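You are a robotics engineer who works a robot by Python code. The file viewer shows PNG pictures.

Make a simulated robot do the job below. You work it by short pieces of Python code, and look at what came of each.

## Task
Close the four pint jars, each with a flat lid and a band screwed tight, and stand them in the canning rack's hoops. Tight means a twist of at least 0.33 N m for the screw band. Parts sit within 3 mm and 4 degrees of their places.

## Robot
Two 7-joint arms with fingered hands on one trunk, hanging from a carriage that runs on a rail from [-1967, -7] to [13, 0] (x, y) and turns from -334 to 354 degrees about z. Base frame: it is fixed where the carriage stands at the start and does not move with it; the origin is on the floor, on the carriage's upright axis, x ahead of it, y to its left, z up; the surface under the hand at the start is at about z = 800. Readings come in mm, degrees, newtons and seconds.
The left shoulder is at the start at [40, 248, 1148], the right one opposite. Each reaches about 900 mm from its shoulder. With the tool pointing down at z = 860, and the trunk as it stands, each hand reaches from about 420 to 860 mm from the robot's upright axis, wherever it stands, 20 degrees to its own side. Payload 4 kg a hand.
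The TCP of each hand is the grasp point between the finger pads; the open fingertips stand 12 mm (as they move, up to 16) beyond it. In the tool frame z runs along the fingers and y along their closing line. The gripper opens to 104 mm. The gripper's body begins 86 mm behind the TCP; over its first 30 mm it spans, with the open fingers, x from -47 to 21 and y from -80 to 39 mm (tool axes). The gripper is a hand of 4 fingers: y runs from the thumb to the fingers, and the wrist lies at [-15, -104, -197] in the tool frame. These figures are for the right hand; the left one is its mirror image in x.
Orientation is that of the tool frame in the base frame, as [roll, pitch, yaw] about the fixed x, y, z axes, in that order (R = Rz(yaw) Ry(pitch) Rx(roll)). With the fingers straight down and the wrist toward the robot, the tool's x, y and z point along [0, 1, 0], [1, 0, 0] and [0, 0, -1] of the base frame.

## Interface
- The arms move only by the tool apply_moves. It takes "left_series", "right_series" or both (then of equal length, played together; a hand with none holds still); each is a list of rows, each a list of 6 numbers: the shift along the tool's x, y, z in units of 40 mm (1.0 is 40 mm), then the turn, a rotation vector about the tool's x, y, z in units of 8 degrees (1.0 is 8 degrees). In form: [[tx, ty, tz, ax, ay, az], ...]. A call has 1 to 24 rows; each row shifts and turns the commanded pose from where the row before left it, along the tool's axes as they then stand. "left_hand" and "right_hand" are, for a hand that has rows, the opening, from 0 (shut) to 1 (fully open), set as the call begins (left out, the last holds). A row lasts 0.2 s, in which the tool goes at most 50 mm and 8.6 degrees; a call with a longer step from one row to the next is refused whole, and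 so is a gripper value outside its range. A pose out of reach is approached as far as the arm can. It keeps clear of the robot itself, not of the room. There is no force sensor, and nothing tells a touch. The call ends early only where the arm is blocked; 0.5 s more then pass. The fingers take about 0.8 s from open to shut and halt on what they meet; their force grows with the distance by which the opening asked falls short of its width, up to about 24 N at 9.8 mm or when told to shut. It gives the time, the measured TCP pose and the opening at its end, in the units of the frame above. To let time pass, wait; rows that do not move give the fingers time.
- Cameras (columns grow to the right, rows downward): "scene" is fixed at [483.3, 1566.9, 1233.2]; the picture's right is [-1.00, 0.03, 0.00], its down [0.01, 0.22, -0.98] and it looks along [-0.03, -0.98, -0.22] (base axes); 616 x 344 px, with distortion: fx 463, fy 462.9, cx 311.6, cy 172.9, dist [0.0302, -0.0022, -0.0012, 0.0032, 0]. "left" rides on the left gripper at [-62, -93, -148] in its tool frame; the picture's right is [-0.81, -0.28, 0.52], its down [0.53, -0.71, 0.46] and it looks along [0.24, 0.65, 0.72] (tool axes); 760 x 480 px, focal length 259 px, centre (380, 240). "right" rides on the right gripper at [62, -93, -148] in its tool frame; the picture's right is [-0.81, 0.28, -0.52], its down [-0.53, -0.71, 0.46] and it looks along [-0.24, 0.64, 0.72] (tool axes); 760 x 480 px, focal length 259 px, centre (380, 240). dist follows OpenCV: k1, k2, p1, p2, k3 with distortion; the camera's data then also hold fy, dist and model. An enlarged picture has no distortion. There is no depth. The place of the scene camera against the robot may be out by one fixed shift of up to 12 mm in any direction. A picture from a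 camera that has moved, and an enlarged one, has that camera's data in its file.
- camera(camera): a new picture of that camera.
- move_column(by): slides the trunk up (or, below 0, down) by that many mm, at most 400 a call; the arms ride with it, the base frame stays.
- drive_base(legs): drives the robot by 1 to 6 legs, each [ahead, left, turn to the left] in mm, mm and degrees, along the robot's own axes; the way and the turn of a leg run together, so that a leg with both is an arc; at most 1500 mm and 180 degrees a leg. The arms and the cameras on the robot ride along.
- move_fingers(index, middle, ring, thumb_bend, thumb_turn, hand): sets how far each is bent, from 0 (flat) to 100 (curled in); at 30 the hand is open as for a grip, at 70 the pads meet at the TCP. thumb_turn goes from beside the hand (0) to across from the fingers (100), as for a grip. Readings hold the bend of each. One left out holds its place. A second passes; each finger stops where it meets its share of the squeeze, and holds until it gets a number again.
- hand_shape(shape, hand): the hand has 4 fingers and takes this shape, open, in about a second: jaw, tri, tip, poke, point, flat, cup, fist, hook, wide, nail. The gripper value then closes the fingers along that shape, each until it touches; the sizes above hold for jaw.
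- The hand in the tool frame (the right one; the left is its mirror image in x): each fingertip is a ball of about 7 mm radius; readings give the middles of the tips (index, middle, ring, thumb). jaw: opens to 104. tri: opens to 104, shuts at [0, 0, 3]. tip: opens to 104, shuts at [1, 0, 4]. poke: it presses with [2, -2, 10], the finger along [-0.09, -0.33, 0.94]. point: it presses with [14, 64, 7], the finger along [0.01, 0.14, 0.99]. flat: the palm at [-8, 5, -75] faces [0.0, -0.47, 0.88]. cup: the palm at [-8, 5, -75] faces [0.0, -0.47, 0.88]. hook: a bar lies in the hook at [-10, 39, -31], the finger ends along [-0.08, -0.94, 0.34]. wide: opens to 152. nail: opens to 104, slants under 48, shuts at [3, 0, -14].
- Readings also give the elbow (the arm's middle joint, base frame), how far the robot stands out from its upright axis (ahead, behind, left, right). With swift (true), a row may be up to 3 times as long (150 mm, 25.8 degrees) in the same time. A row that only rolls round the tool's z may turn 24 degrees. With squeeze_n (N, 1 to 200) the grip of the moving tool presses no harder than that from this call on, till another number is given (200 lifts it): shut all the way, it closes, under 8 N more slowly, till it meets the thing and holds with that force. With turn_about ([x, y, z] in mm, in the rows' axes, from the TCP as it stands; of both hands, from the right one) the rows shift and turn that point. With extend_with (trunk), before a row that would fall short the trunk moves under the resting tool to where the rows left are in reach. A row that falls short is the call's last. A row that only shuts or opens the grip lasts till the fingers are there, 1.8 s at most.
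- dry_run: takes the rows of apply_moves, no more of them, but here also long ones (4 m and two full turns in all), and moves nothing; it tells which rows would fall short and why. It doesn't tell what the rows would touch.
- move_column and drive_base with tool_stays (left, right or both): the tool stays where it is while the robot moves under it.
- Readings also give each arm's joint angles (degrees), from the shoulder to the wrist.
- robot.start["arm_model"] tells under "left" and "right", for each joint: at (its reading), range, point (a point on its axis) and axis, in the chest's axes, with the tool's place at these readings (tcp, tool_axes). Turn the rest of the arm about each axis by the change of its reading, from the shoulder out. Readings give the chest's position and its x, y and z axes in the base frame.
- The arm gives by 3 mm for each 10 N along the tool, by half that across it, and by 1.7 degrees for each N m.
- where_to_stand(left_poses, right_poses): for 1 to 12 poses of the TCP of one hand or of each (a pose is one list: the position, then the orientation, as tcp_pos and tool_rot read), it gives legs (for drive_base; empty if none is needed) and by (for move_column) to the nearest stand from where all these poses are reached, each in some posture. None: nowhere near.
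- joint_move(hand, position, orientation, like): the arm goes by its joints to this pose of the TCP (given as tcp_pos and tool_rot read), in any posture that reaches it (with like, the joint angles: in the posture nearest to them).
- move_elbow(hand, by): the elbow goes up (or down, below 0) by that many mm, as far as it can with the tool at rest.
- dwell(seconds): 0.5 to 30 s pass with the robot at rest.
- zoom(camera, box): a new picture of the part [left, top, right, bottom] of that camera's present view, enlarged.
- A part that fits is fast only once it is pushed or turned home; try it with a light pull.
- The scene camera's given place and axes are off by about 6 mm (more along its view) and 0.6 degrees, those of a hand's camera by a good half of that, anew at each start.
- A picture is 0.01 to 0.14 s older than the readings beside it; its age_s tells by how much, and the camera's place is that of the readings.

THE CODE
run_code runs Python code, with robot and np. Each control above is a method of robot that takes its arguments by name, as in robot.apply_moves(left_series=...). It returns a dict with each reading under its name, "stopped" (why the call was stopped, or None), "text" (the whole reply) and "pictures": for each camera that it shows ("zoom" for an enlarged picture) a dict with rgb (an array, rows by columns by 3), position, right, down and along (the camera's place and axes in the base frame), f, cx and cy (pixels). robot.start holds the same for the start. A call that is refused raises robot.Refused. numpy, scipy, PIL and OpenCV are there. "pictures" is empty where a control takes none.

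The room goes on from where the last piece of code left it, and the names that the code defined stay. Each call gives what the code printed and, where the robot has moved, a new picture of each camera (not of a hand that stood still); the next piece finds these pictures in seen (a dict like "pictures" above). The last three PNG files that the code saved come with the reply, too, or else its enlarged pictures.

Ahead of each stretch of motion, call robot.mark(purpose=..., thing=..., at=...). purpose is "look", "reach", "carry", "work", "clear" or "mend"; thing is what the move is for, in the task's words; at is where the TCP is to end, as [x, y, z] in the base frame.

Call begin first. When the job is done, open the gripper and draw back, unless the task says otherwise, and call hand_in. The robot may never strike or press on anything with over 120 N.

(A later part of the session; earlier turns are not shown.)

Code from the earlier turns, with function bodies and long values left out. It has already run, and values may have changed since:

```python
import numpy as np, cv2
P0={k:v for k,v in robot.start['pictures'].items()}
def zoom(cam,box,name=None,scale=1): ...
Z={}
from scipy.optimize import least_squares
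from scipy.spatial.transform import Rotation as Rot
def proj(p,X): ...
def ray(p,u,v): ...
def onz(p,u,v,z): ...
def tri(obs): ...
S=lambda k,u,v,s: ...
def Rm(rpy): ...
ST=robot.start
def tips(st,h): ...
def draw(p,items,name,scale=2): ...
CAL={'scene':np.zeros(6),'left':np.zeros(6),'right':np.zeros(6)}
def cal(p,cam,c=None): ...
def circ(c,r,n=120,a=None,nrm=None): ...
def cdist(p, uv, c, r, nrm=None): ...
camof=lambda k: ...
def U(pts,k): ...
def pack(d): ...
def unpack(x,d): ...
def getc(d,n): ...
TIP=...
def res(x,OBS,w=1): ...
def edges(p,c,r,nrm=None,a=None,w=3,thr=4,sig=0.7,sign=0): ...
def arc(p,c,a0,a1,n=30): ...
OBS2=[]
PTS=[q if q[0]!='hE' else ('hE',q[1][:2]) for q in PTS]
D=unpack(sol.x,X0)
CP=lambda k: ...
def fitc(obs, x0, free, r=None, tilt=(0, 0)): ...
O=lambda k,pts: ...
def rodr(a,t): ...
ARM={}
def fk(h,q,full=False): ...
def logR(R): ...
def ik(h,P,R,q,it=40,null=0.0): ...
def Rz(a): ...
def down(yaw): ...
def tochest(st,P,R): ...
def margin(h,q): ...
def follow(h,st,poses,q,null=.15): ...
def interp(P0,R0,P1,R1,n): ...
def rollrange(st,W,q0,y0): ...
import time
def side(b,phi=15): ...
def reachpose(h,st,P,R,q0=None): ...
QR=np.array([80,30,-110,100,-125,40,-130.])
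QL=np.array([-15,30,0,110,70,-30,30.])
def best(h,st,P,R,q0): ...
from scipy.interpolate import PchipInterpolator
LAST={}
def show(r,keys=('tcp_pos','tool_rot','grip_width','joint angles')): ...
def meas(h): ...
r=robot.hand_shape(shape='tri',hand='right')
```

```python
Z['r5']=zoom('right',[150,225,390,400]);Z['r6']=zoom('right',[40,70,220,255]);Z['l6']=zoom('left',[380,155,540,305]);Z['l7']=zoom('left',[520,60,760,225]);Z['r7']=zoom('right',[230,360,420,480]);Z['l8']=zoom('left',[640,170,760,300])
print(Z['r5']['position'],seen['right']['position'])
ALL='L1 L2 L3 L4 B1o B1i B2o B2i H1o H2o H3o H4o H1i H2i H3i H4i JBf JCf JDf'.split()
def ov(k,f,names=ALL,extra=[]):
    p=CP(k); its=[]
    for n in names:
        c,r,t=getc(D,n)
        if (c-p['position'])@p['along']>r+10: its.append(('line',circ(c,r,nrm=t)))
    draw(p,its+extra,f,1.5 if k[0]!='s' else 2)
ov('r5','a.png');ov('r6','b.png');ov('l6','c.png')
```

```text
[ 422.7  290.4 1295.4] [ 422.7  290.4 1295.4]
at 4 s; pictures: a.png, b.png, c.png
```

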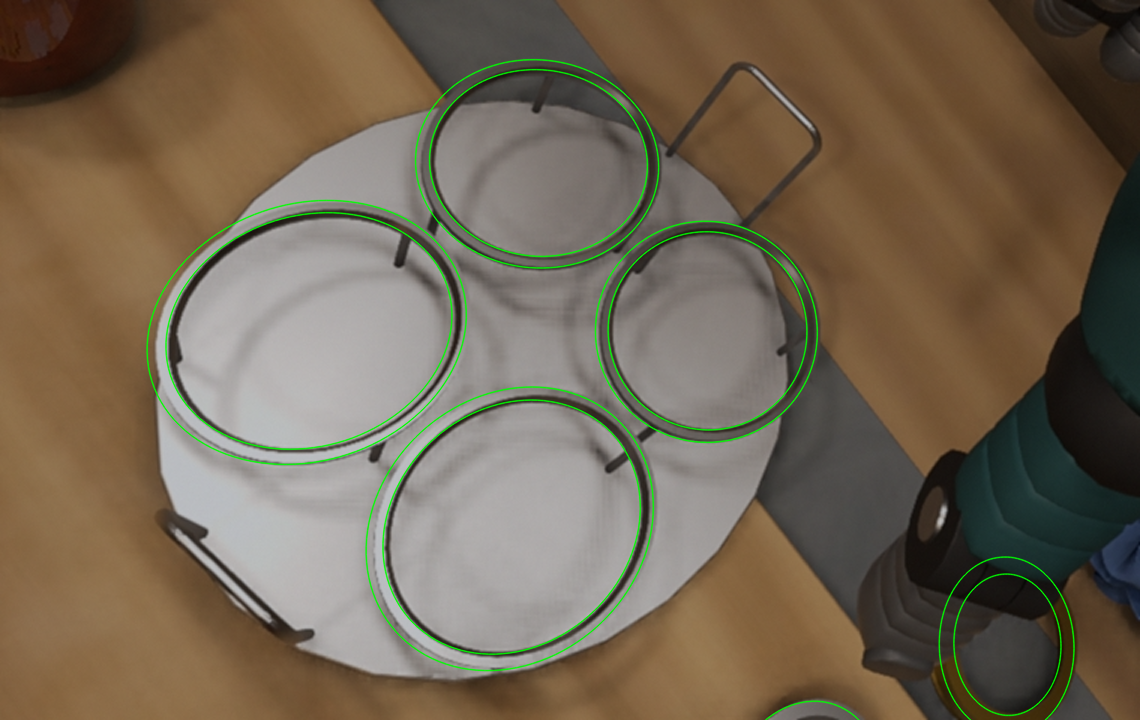

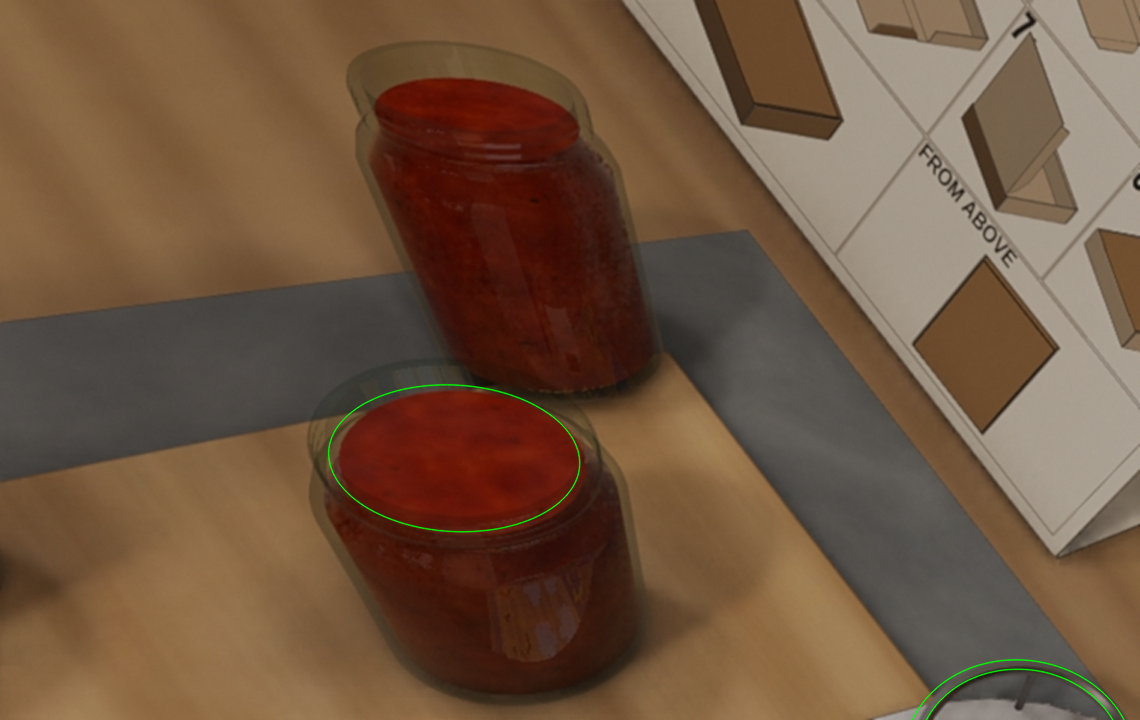

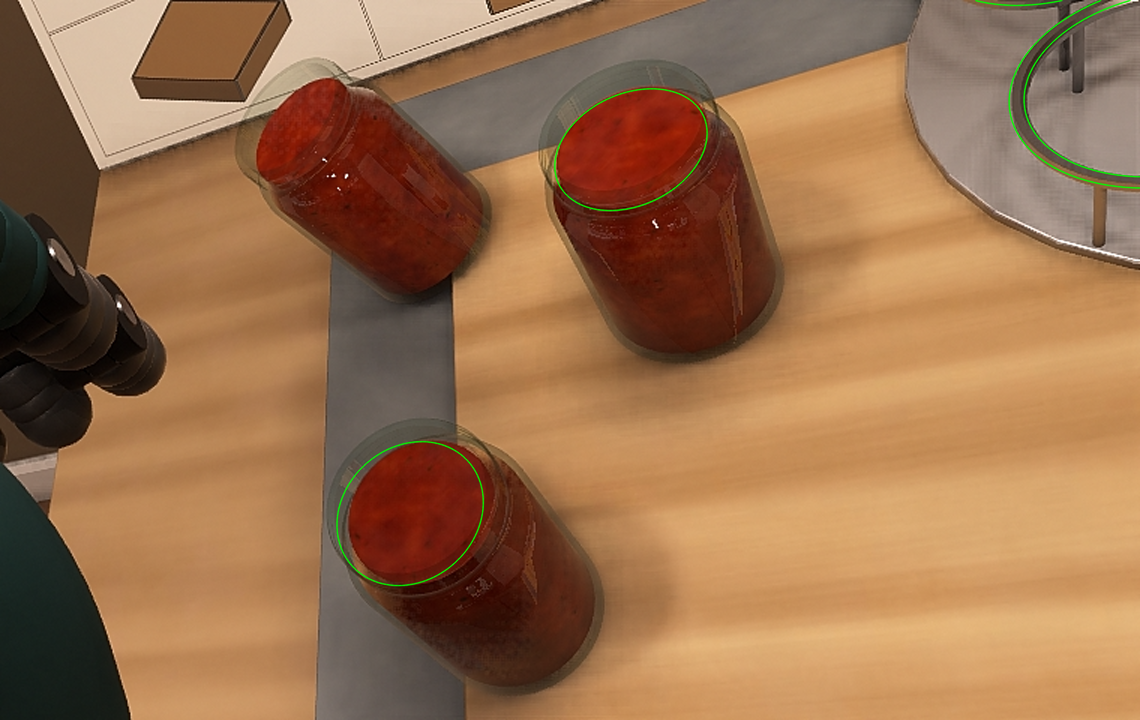

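```python
SHOT={k:camof(k)+'0' for k in Z if k[0]!='s'}
for k in['r5','r6','r7','l6','l7','l8']: SHOT[k]=camof(k)+'1'
X1={k:list(D[k]) for k in D if k not in('JB','JC','JD','Ht')}
X1.update(JB=list(D['JB'][:2]),JC=list(D['JC'][:2]),JD=list(D['JD'][:2]),Jz=[918.5],JA=[546,742,915,-10,0])
for s in set(SHOT.values()): X1[s]=[0]*6
def getc(d,n):
    if n[0]=='L': return np.r_[d[n],d['Lz']],d['Lr'][0],None
    if n[0]=='B': return np.array(d[n[:2]]),d['B'+n[2]][0],None
    if n[0]=='H': return np.r_[d[n[:2]],d['Hz']],d['H'+n[2]][0],None
    if n[:2]=='JA': return np.array(d['JA'][:3]),d['Jf'][0],d['JA'][3:5]
    if n[0]=='J': return np.r_[d[n[:2]],d['Jz']],d['Jf'][0],None
def camd(d,k):
    c=np.array(d[camof(k)],float)
    if k in SHOT and SHOT[k] in d: c=c+d[SHOT[k]]
    return cal(Z[k],camof(k),c)
def res(x,OBS):
    d=unpack(x,X1); r=[]; cp={}
    def C(k):
        if k not in cp: cp[k]=camd(d,k)
        return cp[k]
    for k,n,uv,sg in OBS:
        c,rad,t=getc(d,n); r.append(cdist(C(k),uv,c,rad,t)/sg)
    for n,o in PTS:
        for k,uv in o: r.append((proj(C(k),d[n])[0]-U(uv,k))/2)
    for k,X,uv,sg in TIP: r.append((proj(C(k),X)[0]-U(uv,k))/sg)
    r=np.concatenate(r); r=np.sign(r)*np.sqrt(2*(np.sqrt(1+r*r)-1))
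    pr=[d['scene']/[7,7,9,.5,.5,.5],d['left']/[2,2,3,.3,.3,.3],d['right']/[2,2,3,.3,.3,.3]]
    for s in sorted(set(SHOT.values())): pr.append(d[s]/[.6,.6,.6,.08,.08,.08])
    return np.r_[r,np.concatenate(pr)]
def thin(e,n=12): return e[np.linspace(0,len(e)-1,min(n,len(e))).astype(int)]
OB=[(k,n,thin(uv),1.0) for k,n,uv,sg in OBS2 if (k,n)!=('l5','JCf')]
def addobs(k,names,w=3):
    p=camd(D,k)
    for n in names:
        c,r,t=getc(D,n); a=None
        if n[0]=='H': a=arc(p,c,-70,70) if n[2]=='o' else arc(p,c,120,240)
        elif n[0]=='L': a=arc(p,c,-100,100,40)
        elif n[0]=='B' and n[2]=='o': a=arc(p,c,-80,80)
        e=edges(p,c,r,t,a,w=w)
        if len(e)>5: OB.append((k,n,thin(e),1.0))
def solve():
    global D,X1
    s=least_squares(res,pack(X1),args=(OB,),x_scale='jac',max_nfev=25); D=unpack(s.x,X1); X1={k:list(v) for k,v in D.items()}
    for c in CAL: CAL[c]=D[c].copy()
    print('; '.join(f'{k} {D[k]}' for k in D if k[0]!='h'))
    return s
D={k:np.array(v,float) for k,v in X1.items()}
HN='H1o H2o H3o H4o H1i H2i H3i H4i'.split()
addobs('r5',HN);addobs('l7',HN+['B1i']);addobs('r7',['L1','L2','L3'])
for k,n,pts in [('s8','JAf',[(481,168),(615,99),(733,160),(600,236),(515,121),(700,121),(520,217),(700,208)]),('r6','JAf',[(375,103),(440,78),(578,128),(520,88),(400,83)]),('l6','JAf',[(257,160),(280,105),(325,78)]),
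   ('r6','JBf',[(337,460),(460,389),(375,407),(545,408)]),('l6','JBf',[(556,165),(655,88),(590,108)]),('l6','JCf',[(348,520),(375,460),(430,441)]),('l5','JCf',[(500,620),(433,715),(455,648)])]:
    OB.append((k,n,U(pts,k),1.0))
t=time.time();s=solve();print(time.time()-t)
CP=lambda k:camd(D,k)
ALL+=['JAf']
ov('r6','a.png');ov('l6','b.png');ov('l7','c.png')
```

```text
L1 [531.36 138.3 ]; L2 [532.07  42.89]; L3 [435.81 137.45]; L4 [436.51  42.22]; Lz [825.65]; Lr [33.79]; B1 [641.02 107.62 813.88]; B2 [486.84 -77.84 823.86]; Bo [36.25]; Bi [28.89]; H1 [602.1  306.47]; H2 [588.38 403.68]; H3 [504.18 292.82]; H4 [490.78 390.04]; Hz [857.47]; Ho [46.4]; Hi [41.72]; Jf [29.08]; scene [ 5.4   7.81 -0.54 -0.03  0.26  0.13]; left [1.03 0.95 0.76 0.19 0.19 0.06]; right [-0.6   0.22 -5.72  0.   -0.15  0.11]; bc [592.03 -98.18 808.19]; JB [477.76 565.3 ]; JC [334.14 653.63]; JD [322.07 264.89]; Jz [918.14]; JA [546.48 738.5  921.73 -11.61   0.43]; left0 [-0.15 -0.05 -0.29  0.01  0.01  0.04]; right0 [-0.2  -0.01  0.2  -0.02  0.03 -0.  ]; left1 [ 0.24  0.14  0.32  0.01  0.   -0.04]; right1 [ 0.15  0.03 -0.43  0.03 -0.05  0.01]
82.24350905418396
at 4 s; pictures: a.png, b.png, c.png
```

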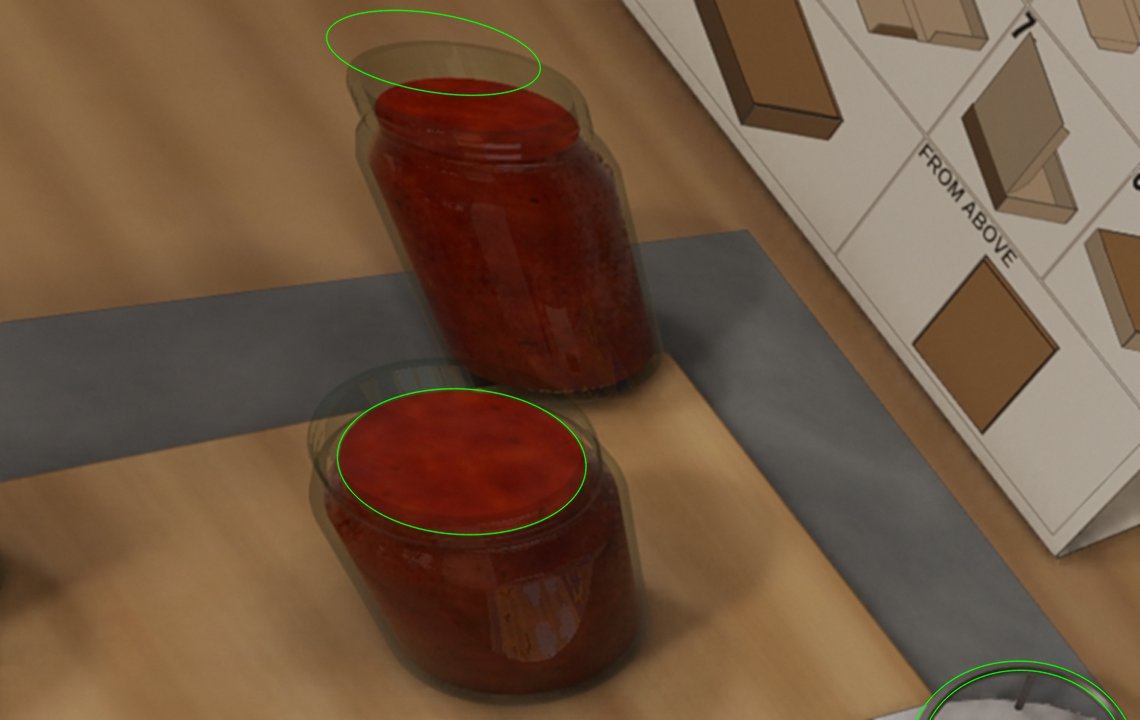

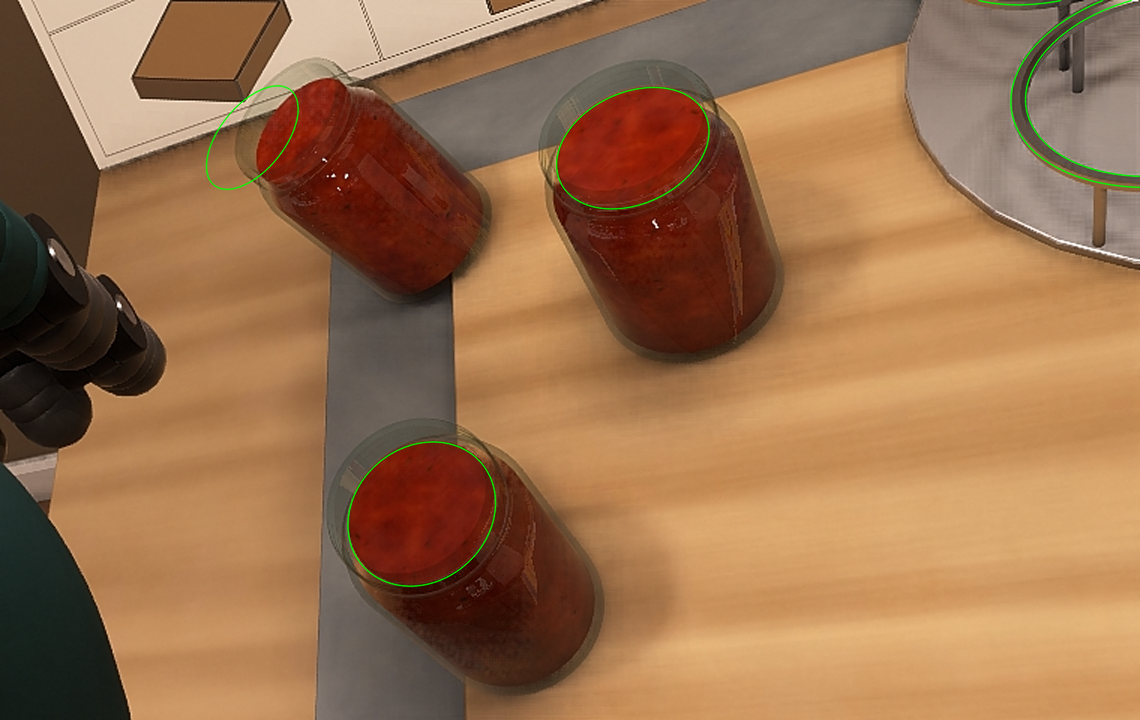

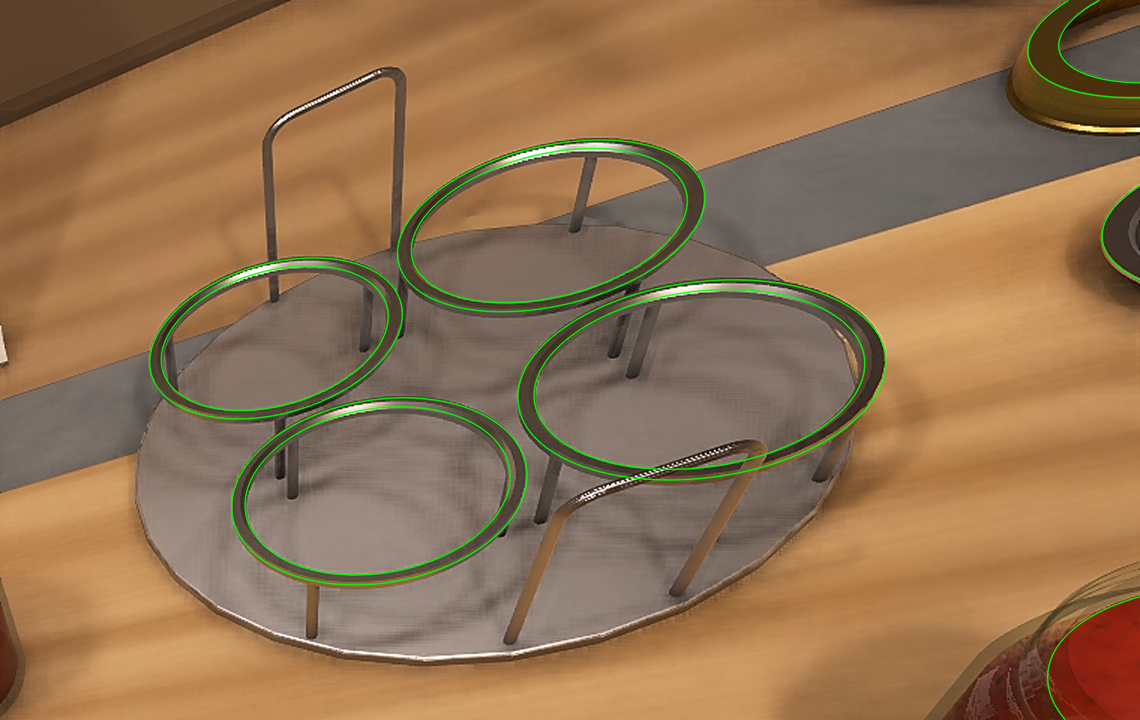

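```python
oa=[(CP(k),uv) for k,n,uv,sg in OB if n=='JAf']
print(fitc(oa[1:],[546,722,910,29.08,-11,0],[0,1,2]))
xa,e=fitc(oa,[546,722,912,29.08,-11,0],[0,1,2,3,4,5]);print(xa,e)
nA=Rot.from_rotvec(np.radians([xa[4],xa[5],0])).apply([0,0,1]);print(nA, xa[:3]-110*nA)
def jarlines(b,n):
    t=np.degrees(logR(Rot.align_vectors([n],[[0,0,1]])[0].as_matrix()))[:2]
    return [('line',circ(b+n*h,r,nrm=t)) for h,r in[(0,36),(4,39.2),(92,39.2),(110,29.1),(122.3,32.2)]]
for k,f in[('r6','a.png'),('l6','b.png'),('s8','c.png')]: draw(CP(k),jarlines(xa[:3]-110*nA,nA),f,1.5)
```

```text
(array([547.07, 713.06, 913.74,  29.08, -11.  ,   0.  ]), 0.8575648522292917)
[547.49 714.98 913.21  28.95 -12.71  -1.82] 0.6843514391148083
[-0.03  0.22  0.98] [550.96 690.79 805.96]
at 4 s; pictures: a.png, b.png, c.png
```

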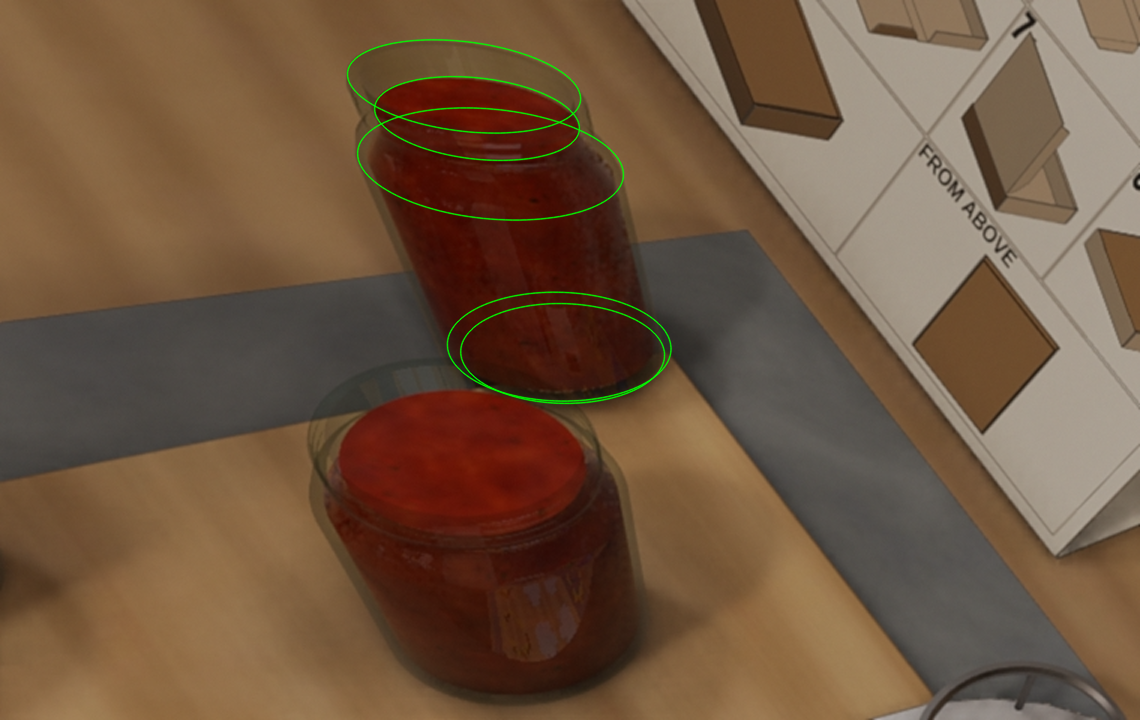

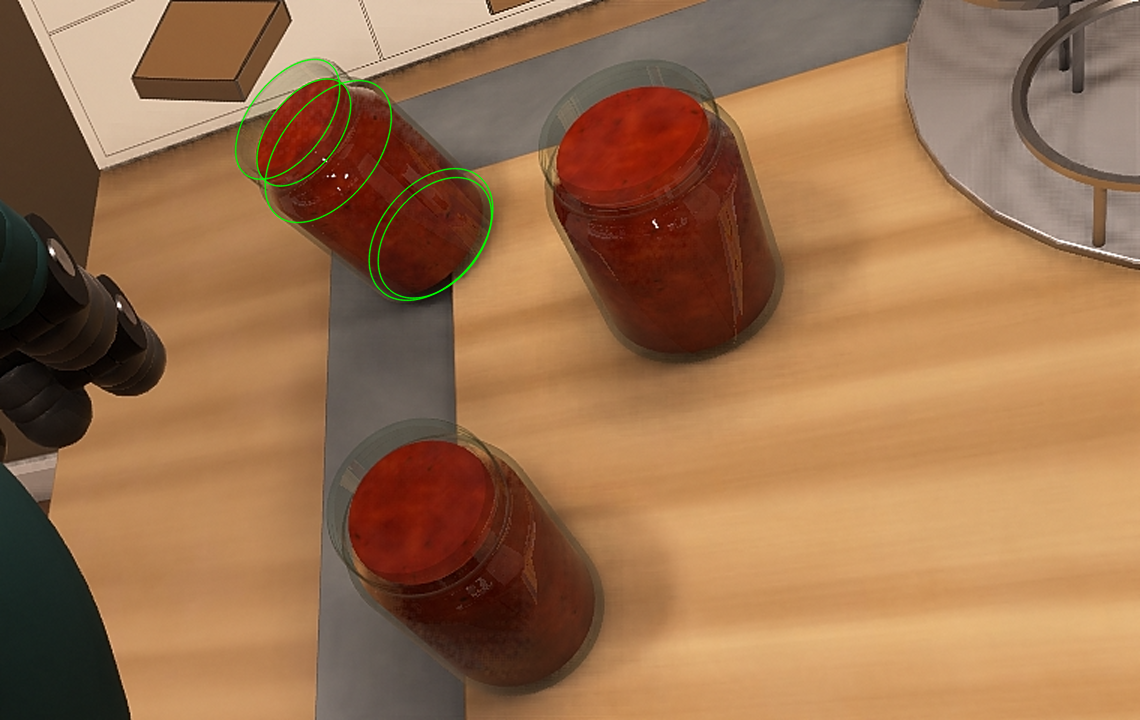

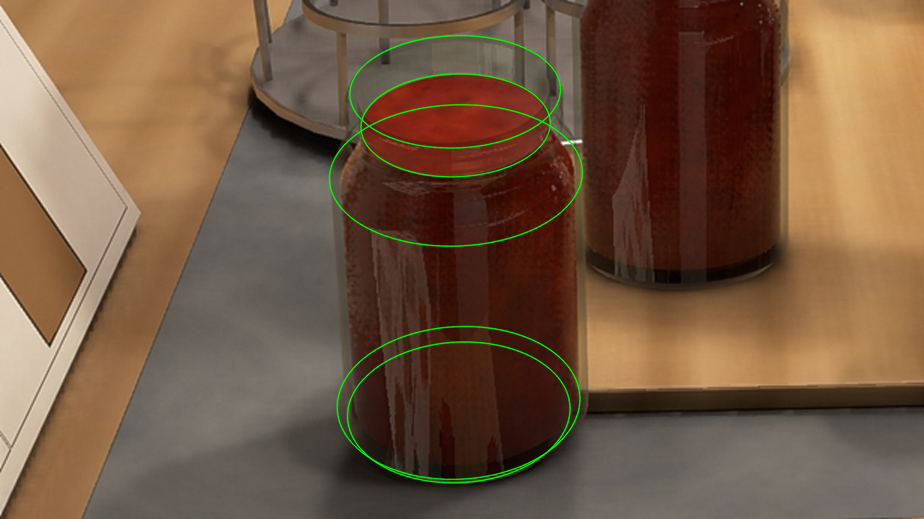

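```python
X1['JA']=[547.5,715,913.2,-12.4,0];D['JA']=np.array(X1['JA'])
CMD={h:meas(h) for h in('left','right')}
def path(start,wps,v=42,w=7.5,ease=(1,1)):
    Ps=[np.array(start[0],float)];Rs=[start[1]];ts=[0]
    for wp in wps:
        P=np.array(wp[0],float);R=wp[1];vv=wp[2] if len(wp)>2 else v
        ang=np.degrees(np.linalg.norm(logR(R@Rs[-1].T)))
        c=max(np.linalg.norm(P-Ps[-1])/vv,ang/w,1e-3)
        Ps.append(P);Rs.append(R);ts.append(ts[-1]+c)
    Q=[Rot.from_matrix(R).as_quat() for R in Rs]
    for i in range(1,len(Q)):
        if Q[i]@Q[i-1]<0:Q[i]=-Q[i]
    f=PchipInterpolator(ts,np.c_[np.array(Ps),np.array(Q)]); T=ts[-1]
    u=np.linspace(0,T,600);F=f(u);rr=Rot.from_quat(F[:,3:])
    dc=np.maximum.reduce([np.linalg.norm(np.diff(F[:,:3],axis=0),axis=1)/47,np.degrees((rr[1:]*rr[:-1].inv()).magnitude())/8.1,np.diff(u)*.9])
    s=np.r_[0,np.cumsum(dc)];S=s[-1]
    def sample(n):
        k=np.arange(n); sp=np.minimum.reduce([np.ones(n),(k+1)/2.5 if ease[0] else np.ones(n),(n-k)/3. if ease[1] else np.ones(n)])
        F=f(np.interp(np.cumsum(sp)/sp.sum()*S,s,u)); return [(x[:3],Rot.from_quat(x[3:]).as_matrix()) for x in F],sp.sum()
    n=1
    while sample(n)[1]<S:n+=1
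    return n,(lambda m:sample(m)[0])
def torows(start,poses):
    P,R=start;rows=[]
    for p,r in poses:
        rows.append([*(R.T@(p-P)/40),*(np.degrees(logR(R.T@r))/8)]);P,R=p,r
    return np.round(rows,5).tolist()
def go(left=None,right=None,lh=None,rh=None,dry=False,v=42,w=7.5,hold=0,delay={},sync=False,quiet=False,**kw):
    PL={h:path(CMD[h],wp,v,w) for h,wp in(('left',left),('right',right)) if wp is not None}
    N=max(PL[h][0]+delay.get(h,0) for h in PL);PS={}
    for h in PL:
        d=delay.get(h,0);n=N-d if sync else PL[h][0]
        ps=[CMD[h]]*d+PL[h][1](n);PS[h]=ps+[ps[-1]]*(N+hold-len(ps))
    return play(PS,lh,rh,dry,quiet,**kw)
def play(PS,lh=None,rh=None,dry=False,quiet=False,**kw):
    N=len(next(iter(PS.values())))
    if dry:
        for h in PS:
            ps=PS[h] if N<=24 else [PS[h][int(round(i))] for i in np.linspace(0,N-1,24)]
            print(h,N,'rows:',robot.dry_run(**{h+'_series':torows(CMD[h],ps)})['text'])
        return PS
    nc=-(-N//24);cut=np.linspace(0,N,nc+1).round().astype(int)
    for a,b in zip(cut[:-1],cut[1:]):
        args={h+'_series':torows(CMD[h],PS[h][a:b]) for h in PS}
        if lh is not None and a==0:args['left_hand']=lh
        if rh is not None and a==0:args['right_hand']=rh
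        r=robot.apply_moves(**args,**kw)
        for h in PS:CMD[h]=PS[h][b-1]
        LAST.update({k:v for k,v in r.items() if k not in('pictures','text')})
        if r['stopped']: print(r['text']);break
    if not quiet or r['stopped']:
        show(r)
        for h in PS: print('  err',h,*err(h))
    if r['stopped']: raise RuntimeError('stopped: '+str(r['stopped']))
    return r
def err(h):
    P,R=meas(h);return (P-CMD[h][0]).round(1),np.degrees(logR(R@CMD[h][1].T)).round(2)
hz=lambda b:np.array([np.cos(np.radians(b)),np.sin(np.radians(b)),0])
UP=np.array([0,0,1.])
WS=np.r_[D['JD'],870.]; BW=-60
L3=np.r_[D['L3'],D['Lz']]
lw=[(WS-150*hz(BW)+70*UP,side(BW+8,28)),(WS-75*hz(BW)+8*UP,side(BW))]
rw=[(L3+110*UP,down(150)),(L3+45*UP,down(150))]
PS=go(lw,rw,dry=True,sync=True)
st=(0,24.8,1218)
for h in PS:
    o=follow(h,st,PS[h],LAST[h+'_joint angles'],null=.05)
    for (p,R),(q,e) in list(zip(PS[h],o))[::2]: print(h,p.round(),(p+R@[15 if h=='left' else -15,-104,-197]).round(),q.round(),round(e,1))
```

```text
left 13 rows: every row is in reach
left fingertips at the last pose, as now bent (base frame): [[338.0, 355.0, 883.0], [337.0, 358.0, 866.0], [334.0, 366.0, 851.0], [235.0, 299.0, 877.0]]
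right 13 rows: every row is in reach
right fingertips at the last pose, as now bent (base frame): [[459.0, 192.0, 868.0], [475.0, 184.0, 867.0], [455.0, 118.0, 923.0], [408.0, 86.0, 869.0]]
left [ 193.  583. 1161.] [  87.  558. 1356.] [-10.  73.  44. 123.  79. -92.  23.] 0.0
left [ 196.  553. 1121.] [  64.  550. 1301.] [-14.  60.  47. 129.  77. -88.  30.] 0.0
left [ 205.  515. 1073.] [  47.  536. 1229.] [-20.  46.  46. 135.  74. -81.  35.] 0.0
left [ 220.  467. 1018.] [  40.  513. 1142.] [-25.  31.  39. 138.  72. -71.  34.] 0.0
left [239. 415. 961.] [  48.  485. 1053.] [-29.  19.  30. 135.  74. -62.  26.] 0.0
left [266. 359. 905.] [ 73. 457. 962.] [-29.  12.  19. 126.  81. -56.  13.] 0.0
left [285. 330. 878.] [ 97. 446. 914.] [-26.  10.  14. 118.  88. -56.   4.] 0.0
right [ 525.  263. 1144.] [ 439.  203. 1341.] [  95.   17.  -77.   90. -120.   91. -114.] 0.0
right [ 498.  225. 1112.] [ 424.  151. 1309.] [  94.   27.  -80.  104. -117.   84. -116.] 0.0
right [ 470.  186. 1069.] [ 411.  100. 1266.] [  91.   37.  -84.  116. -117.   76. -121.] 0.0
right [ 449.  156. 1018.] [ 402.   62. 1215.] [  88.   44.  -88.  123. -120.   67. -126.] 0.0
right [437. 139. 963.] [ 397.   42. 1160.] [  84.   47.  -93.  126. -127.   61. -127.] 0.0
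right [436. 137. 903.] [ 397.   40. 1100.] [  78.   47.  -98.  123. -136.   56. -125.] 0.0
right [436. 137. 871.] [ 397.   40. 1068.] [  75.   46. -100.  121. -140.   54. -124.] 0.0
at 4 s; pictures: scene
```

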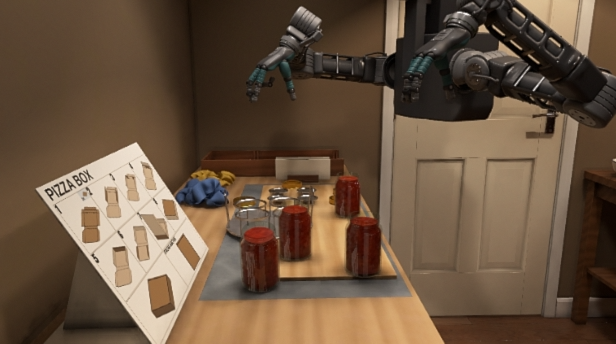

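```python
robot.mark(purpose='reach',thing='first jar (left hand) and flat lid (right hand)',at=list(map(float,L3+45*UP)))
r=go(lw,rw,rh=0.82,sync=True)
print(r['right_fingertips'],r['left_elbow'],r['right_elbow'])
```

```text
t 7.2 stopped None chest [0.4, -0.2, 1217.7] [-4.5, -2.4, 24.5]
  left [286.2, 327.9, 873.8] [179.0, 75.0, 119.1] 103.9 [-26.9, 12.5, 12.1, 117.6, 89.7, -53.0, 3.2]
  right [437.7, 137.8, 870.7] [-179.6, 0.0, 149.8] 84.4 [63.6, 46.1, -87.3, 120.7, -141.0, 58.7, -131.1]
  err left [ 1.6 -1.9 -4.2] [ 0.13 -0.23  0.07]
  err right [1.9 0.4 0. ] [-0.35  0.2  -0.2 ]
[[9.1, 49.9, 3.5], [-8.9, 49.1, 4.2], [-25.7, -7.0, -55.9], [0.3, -49.6, 2.6]] [-203.2, 261.2, 921.9] [431.2, -307.2, 1109.8]
at 7 s; pictures: scene, right, left
```

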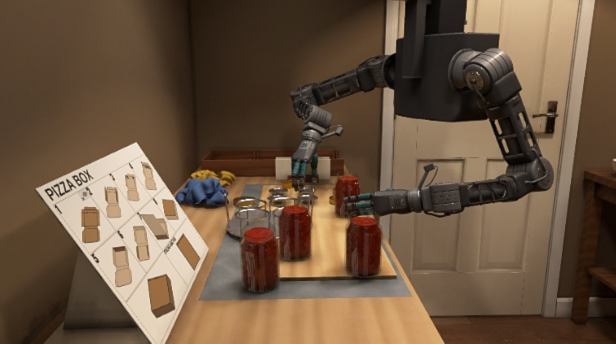

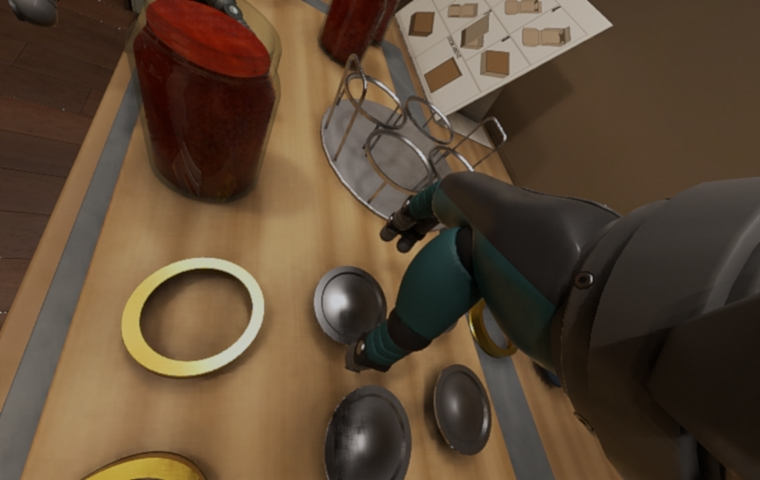

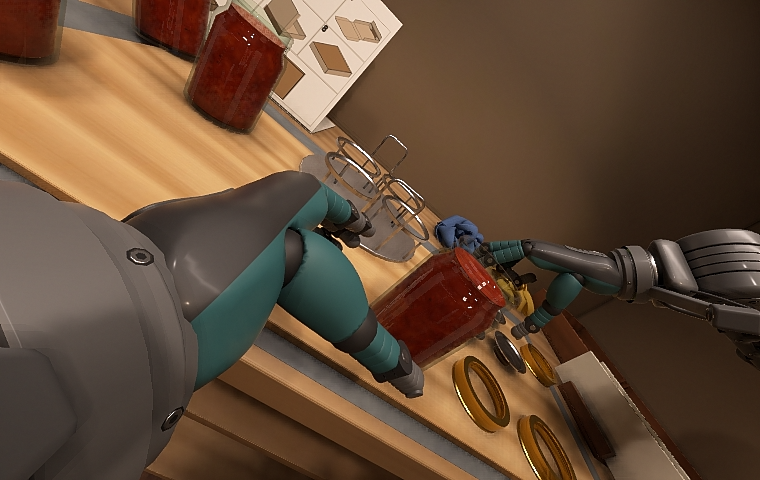

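```python
def campose(h,p):
    # TCP pose implied by a hand camera's given pose
    B=np.c_[p['right'],p['down'],p['along']]; R=B@MOUNT[h][1].T; u,_,vt=np.linalg.svd(R);R=u@vt
    return p['position']-R@MOUNT[h][0],R
MOUNT={}
for h,sx in(('left',-1),('right',1)):
    p=P0[h];R=Rm(ST[h+'_tool_rot']);MOUNT[h]=(R.T@(p['position']-ST[h+'_tcp_pos']),R.T@np.c_[p['right'],p['down'],p['along']])
    print(MOUNT[h])
Z['r8']=zoom('right',[70,240,520,480]);Z['r9']=zoom('right',[110,0,460,220]);Z['l9']=zoom('left',[360,230,600,480])
for k in['r8','r9','l9']:SHOT[k]=camof(k)+'2'
for h,k in(('left','l9'),('right','r8')): print(h,campose(h,Z[k])[0],CMD[h][0])
X1['B3']=[330.5,137.5,823.9];X1['B4']=[309.4,32,823.9];X1['left2']=[0]*6;X1['right2']=[0]*6
D={k:np.array(v,float) for k,v in X1.items()}
ALL+='B3o B3i B4o B4i'.split()
jd=jarlines(np.r_[D['JD'],808.2],UP+[1e-6,0,0])
ov('r8','a.png');ov('r9','b.png',extra=jd);ov('l9','c.png',extra=jd)
```

```text
(array([ -61.44,  -92.51, -148.4 ]), array([[-0.81,  0.53,  0.24],
       [-0.28, -0.71,  0.64],
       [ 0.52,  0.45,  0.72]]))
(array([  61.31,  -92.89, -146.51]), array([[-0.81, -0.53, -0.24],
       [ 0.27, -0.71,  0.64],
       [-0.51,  0.46,  0.73]]))
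left [285.66 327.93 875.48] [284.57 329.84 878.  ]
right [437.37 138.53 871.86] [435.81 137.45 870.65]
at 7 s; pictures: a.png, b.png, c.png
```

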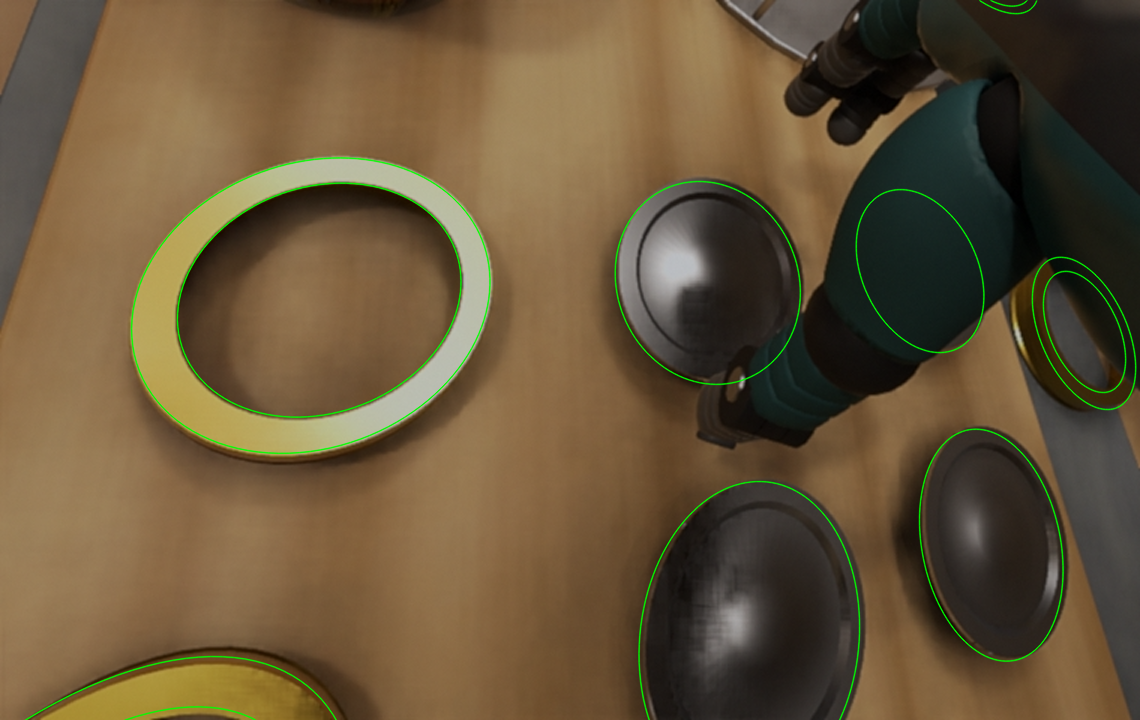

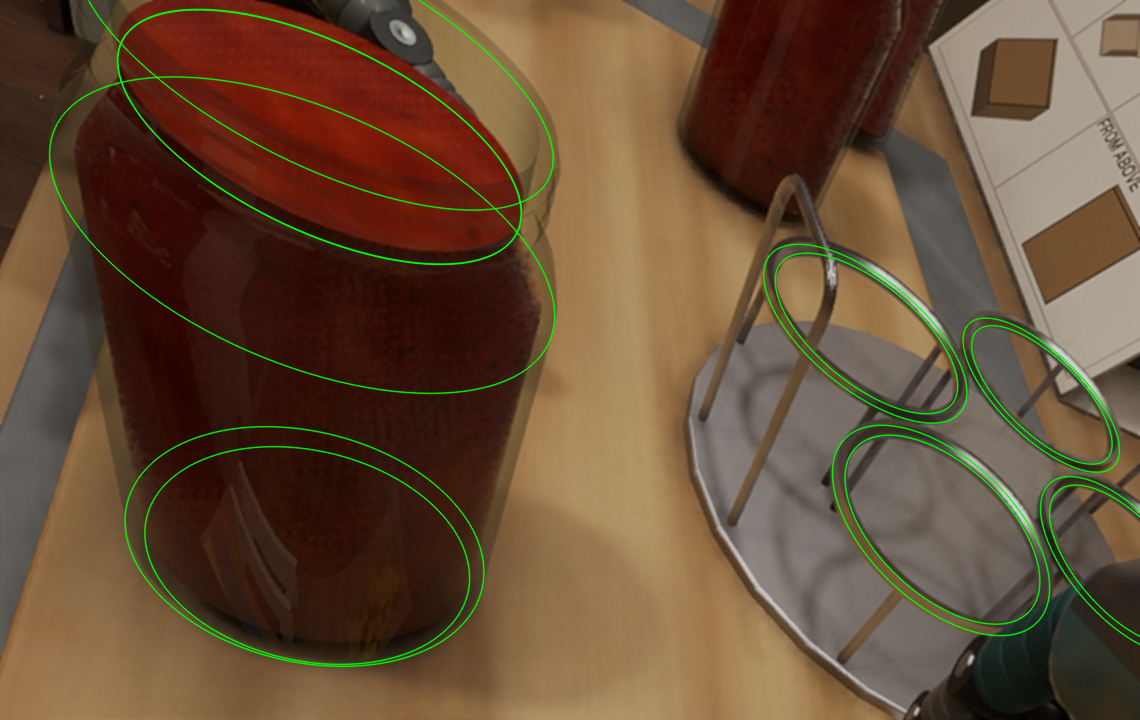

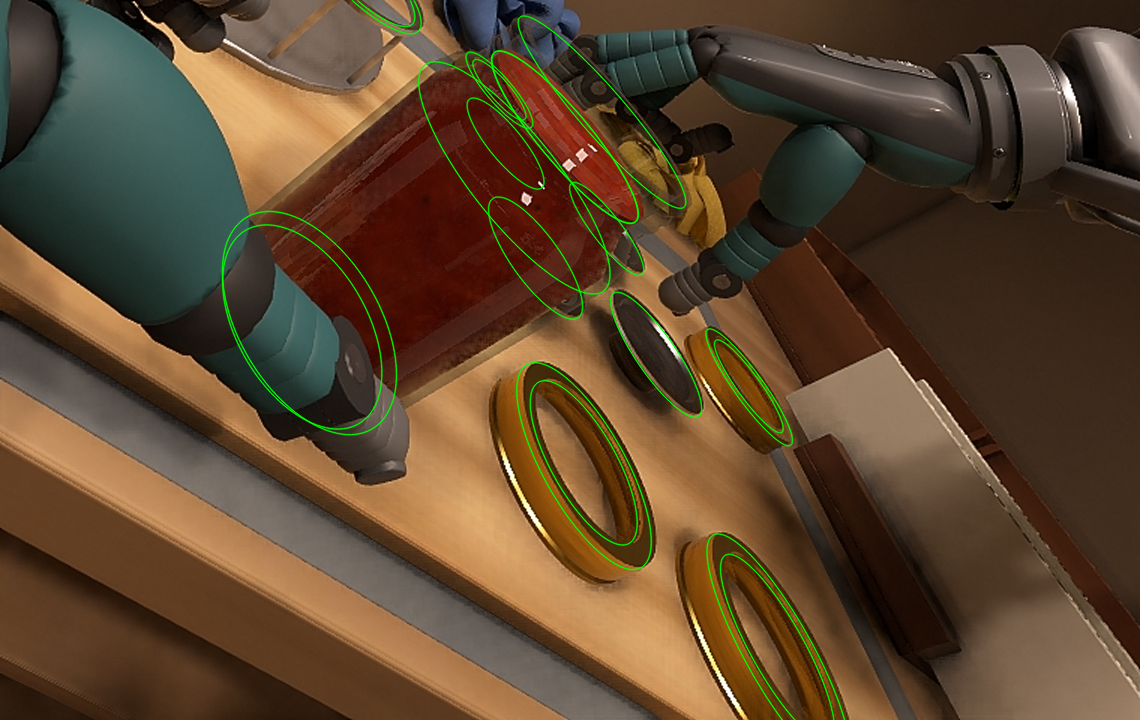

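```python
def cdist(p,uv,c,r,nrm=None):
    B=np.array([p['right'],p['down'],p['along']]);K=np.array([[p['f'],0,p['cx']],[0,p['f'],p['cy']],[0,0,1]])
    if nrm is None:E=np.eye(3)[:,:2]
    else:
        w=np.radians([nrm[0],nrm[1],0]);t=np.linalg.norm(w);E=(rodr(w/t,t) if t>1e-12 else np.eye(3))[:,:2]
    Hi=np.linalg.inv(K@B@np.c_[E,np.array(c)-p['position']])
    uv=np.atleast_2d(uv);x=np.c_[uv,np.ones(len(uv))]@Hi.T
    Hc=Hi.T@np.diag([1,1,-r*r])@Hi; X=np.c_[uv,np.ones(len(uv))]; G=X@Hc
    return (G*X).sum(1)/(2*np.linalg.norm(G[:,:2],axis=1))
for k in Z:
    B=np.c_[Z[k]['right'],Z[k]['down'],Z[k]['along']]
addobs('r8',['B3o','B3i','L3','L4','L2'],w=3);addobs('r9',['H3o','H4o','H3i'],w=3);addobs('l9',['B3o','B4o','B2o','L4'],w=2)
OB.append(('r9','JDf',U([(121,45),(150,5),(300,10),(420,70),(500,150),(522,195),(500,238),(440,251),(300,222),(200,156),(140,90)],'r9'),1.0))
OB.append(('s10','B3o',U([(395,380),(415,359),(455,348),(420,399),(450,407)],'s10'),1.));OB.append(('s10','B4o',U([(441,279),(450,266),(462,261),(458,294)],'s10'),1.))
t=time.time();s=solve();print(time.time()-t)
jd=jarlines(np.r_[D['JD'],D['Jz'][0]-110],UP+[1e-6,0,0])
ov('r8','a.png');ov('r9','b.png',extra=jd);ov('l9','c.png',extra=jd)
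```

```text
L1 [531.45 138.61]; L2 [532.14  43.61]; L3 [436.05 137.85]; L4 [436.75  42.6 ]; Lz [825.9]; Lr [33.71]; B1 [641.   107.98 814.1 ]; B2 [487.   -76.37 824.24]; Bo [36.22]; Bi [28.88]; H1 [602.12 306.31]; H2 [588.48 403.36]; H3 [504.26 292.56]; H4 [490.84 389.72]; Hz [857.42]; Ho [46.41]; Hi [41.65]; Jf [28.93]; scene [ 5.88  7.48  0.6  -0.04  0.23  0.1 ]; left [2.66 1.34 0.37 0.22 0.02 0.06]; right [-2.48  2.26 -5.71  0.27  0.13  0.21]; bc [592.03 -97.21 808.37]; JB [477.81 564.77]; JC [334.14 652.98]; JD [322.21 264.91]; Jz [918.34]; JA [547.5  714.19 913.21 -12.47  -1.98]; left0 [-0.28 -0.06 -0.15  0.05  0.02  0.05]; right0 [-0.31 -0.24 -0.26 -0.05 -0.02  0.02]; left1 [ 0.28  0.04  0.13  0.02  0.04 -0.06]; right1 [ 0.32  0.23 -0.9  -0.02 -0.07  0.01]; B3 [330.9  136.97 823.39]; B4 [309.87  32.89 823.79]; left2 [ 0.24  0.15  0.03 -0.05 -0.06  0.02]; right2 [-0.23  0.21  0.93  0.09  0.1  -0.01]
28.574760913848877
at 7 s; pictures: a.png, b.png, c.png
```

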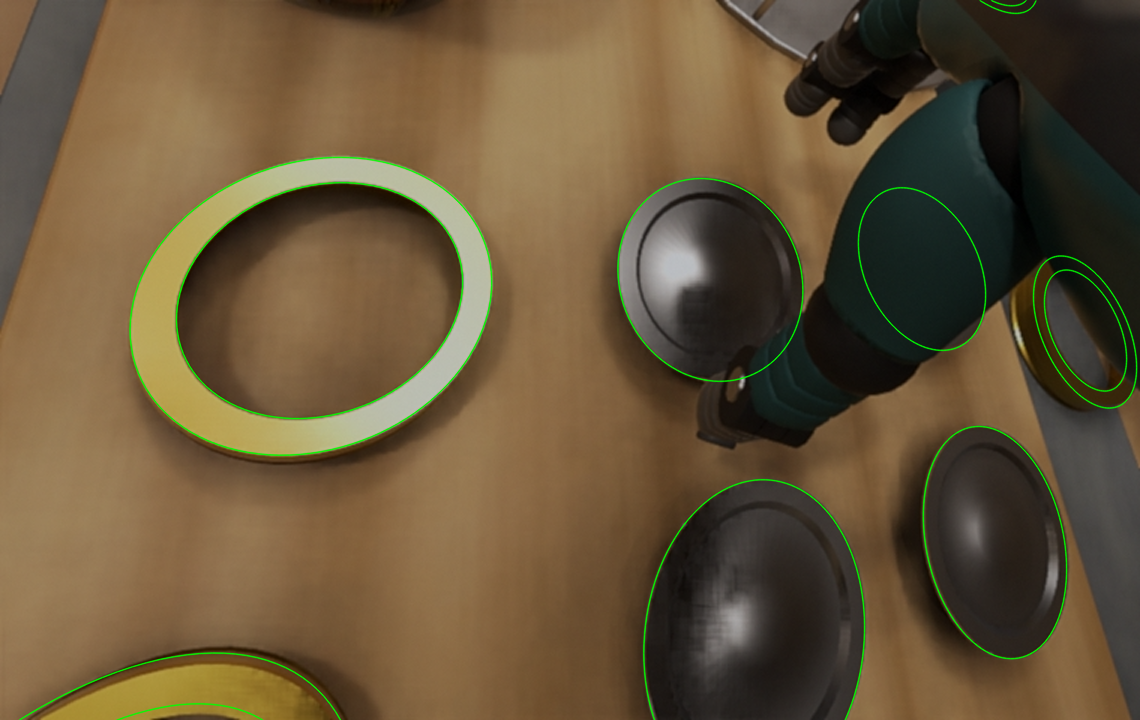

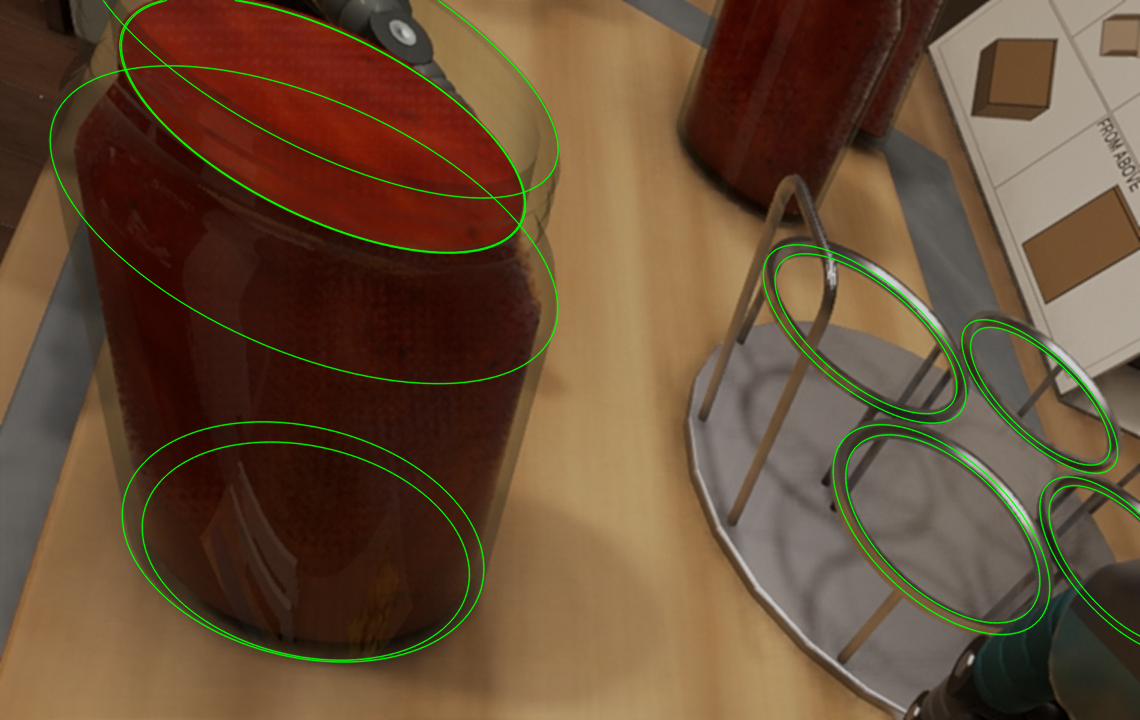

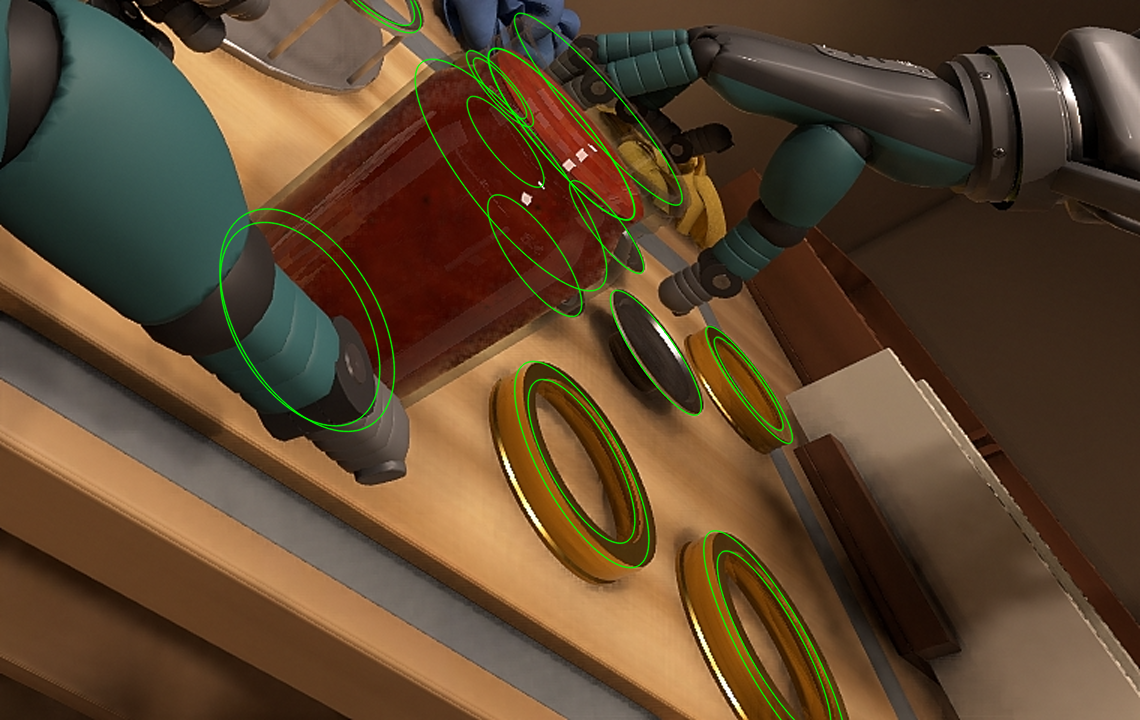

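```python
def resync(h,g=0.75,gr=None):
    gr=g if gr is None else gr
    P,R=meas(h);p,r=CMD[h];CMD[h]=(p+g*(P-p),Rot.from_rotvec(gr*logR(R@r.T)).as_matrix()@r)
resync('left');resync('right')
WS=np.r_[D['JD'],870.];L3=np.r_[D['L3'],D['Lz']]
robot.mark(purpose='reach',thing='first jar (left hand) and flat lid (right hand)',at=list(map(float,L3+1.2*UP)))
r=go([(WS+4*hz(BW),side(BW))],[(L3+20*UP,down(150)),(L3+1.2*UP,down(150))],v=28,sync=True)
Z['t']=zoom('right',[300,180,480,400]);
p=cal(Z['t'],'right');draw(p,[('line',circ(L3,33.7)),('ball',tips(LAST,'right'))],'a.png',1.5)
p=cal(zoom('scene',[285,160,385,226]),'scene');draw(p,[('line',circ(L3,33.7)),('ball',tips(LAST,'right')),('ball',tips(LAST,'left'))],'b.png',2)
```

```text
t 8.7 stopped None chest [0.6, -0.2, 1217.5] [-4.5, -2.4, 24.5]
  left [322.6, 263.2, 874.5] [179.0, 75.0, 119.1] 103.9 [-25.7, 12.3, 0.1, 119.7, 79.9, -43.3, 8.7]
  right [436.9, 137.6, 828.8] [179.8, -0.2, 150.3] 84.4 [59.6, 45.1, -89.3, 117.0, -146.3, 54.1, -130.5]
  err left [-1.6  1.8  4.5] [ 0.13 -0.23  0.07]
  err right [ 0.8 -0.2  1.7] [0.27 0.07 0.3 ]
at 9 s; pictures: scene, right, left, a.png, b.png
```

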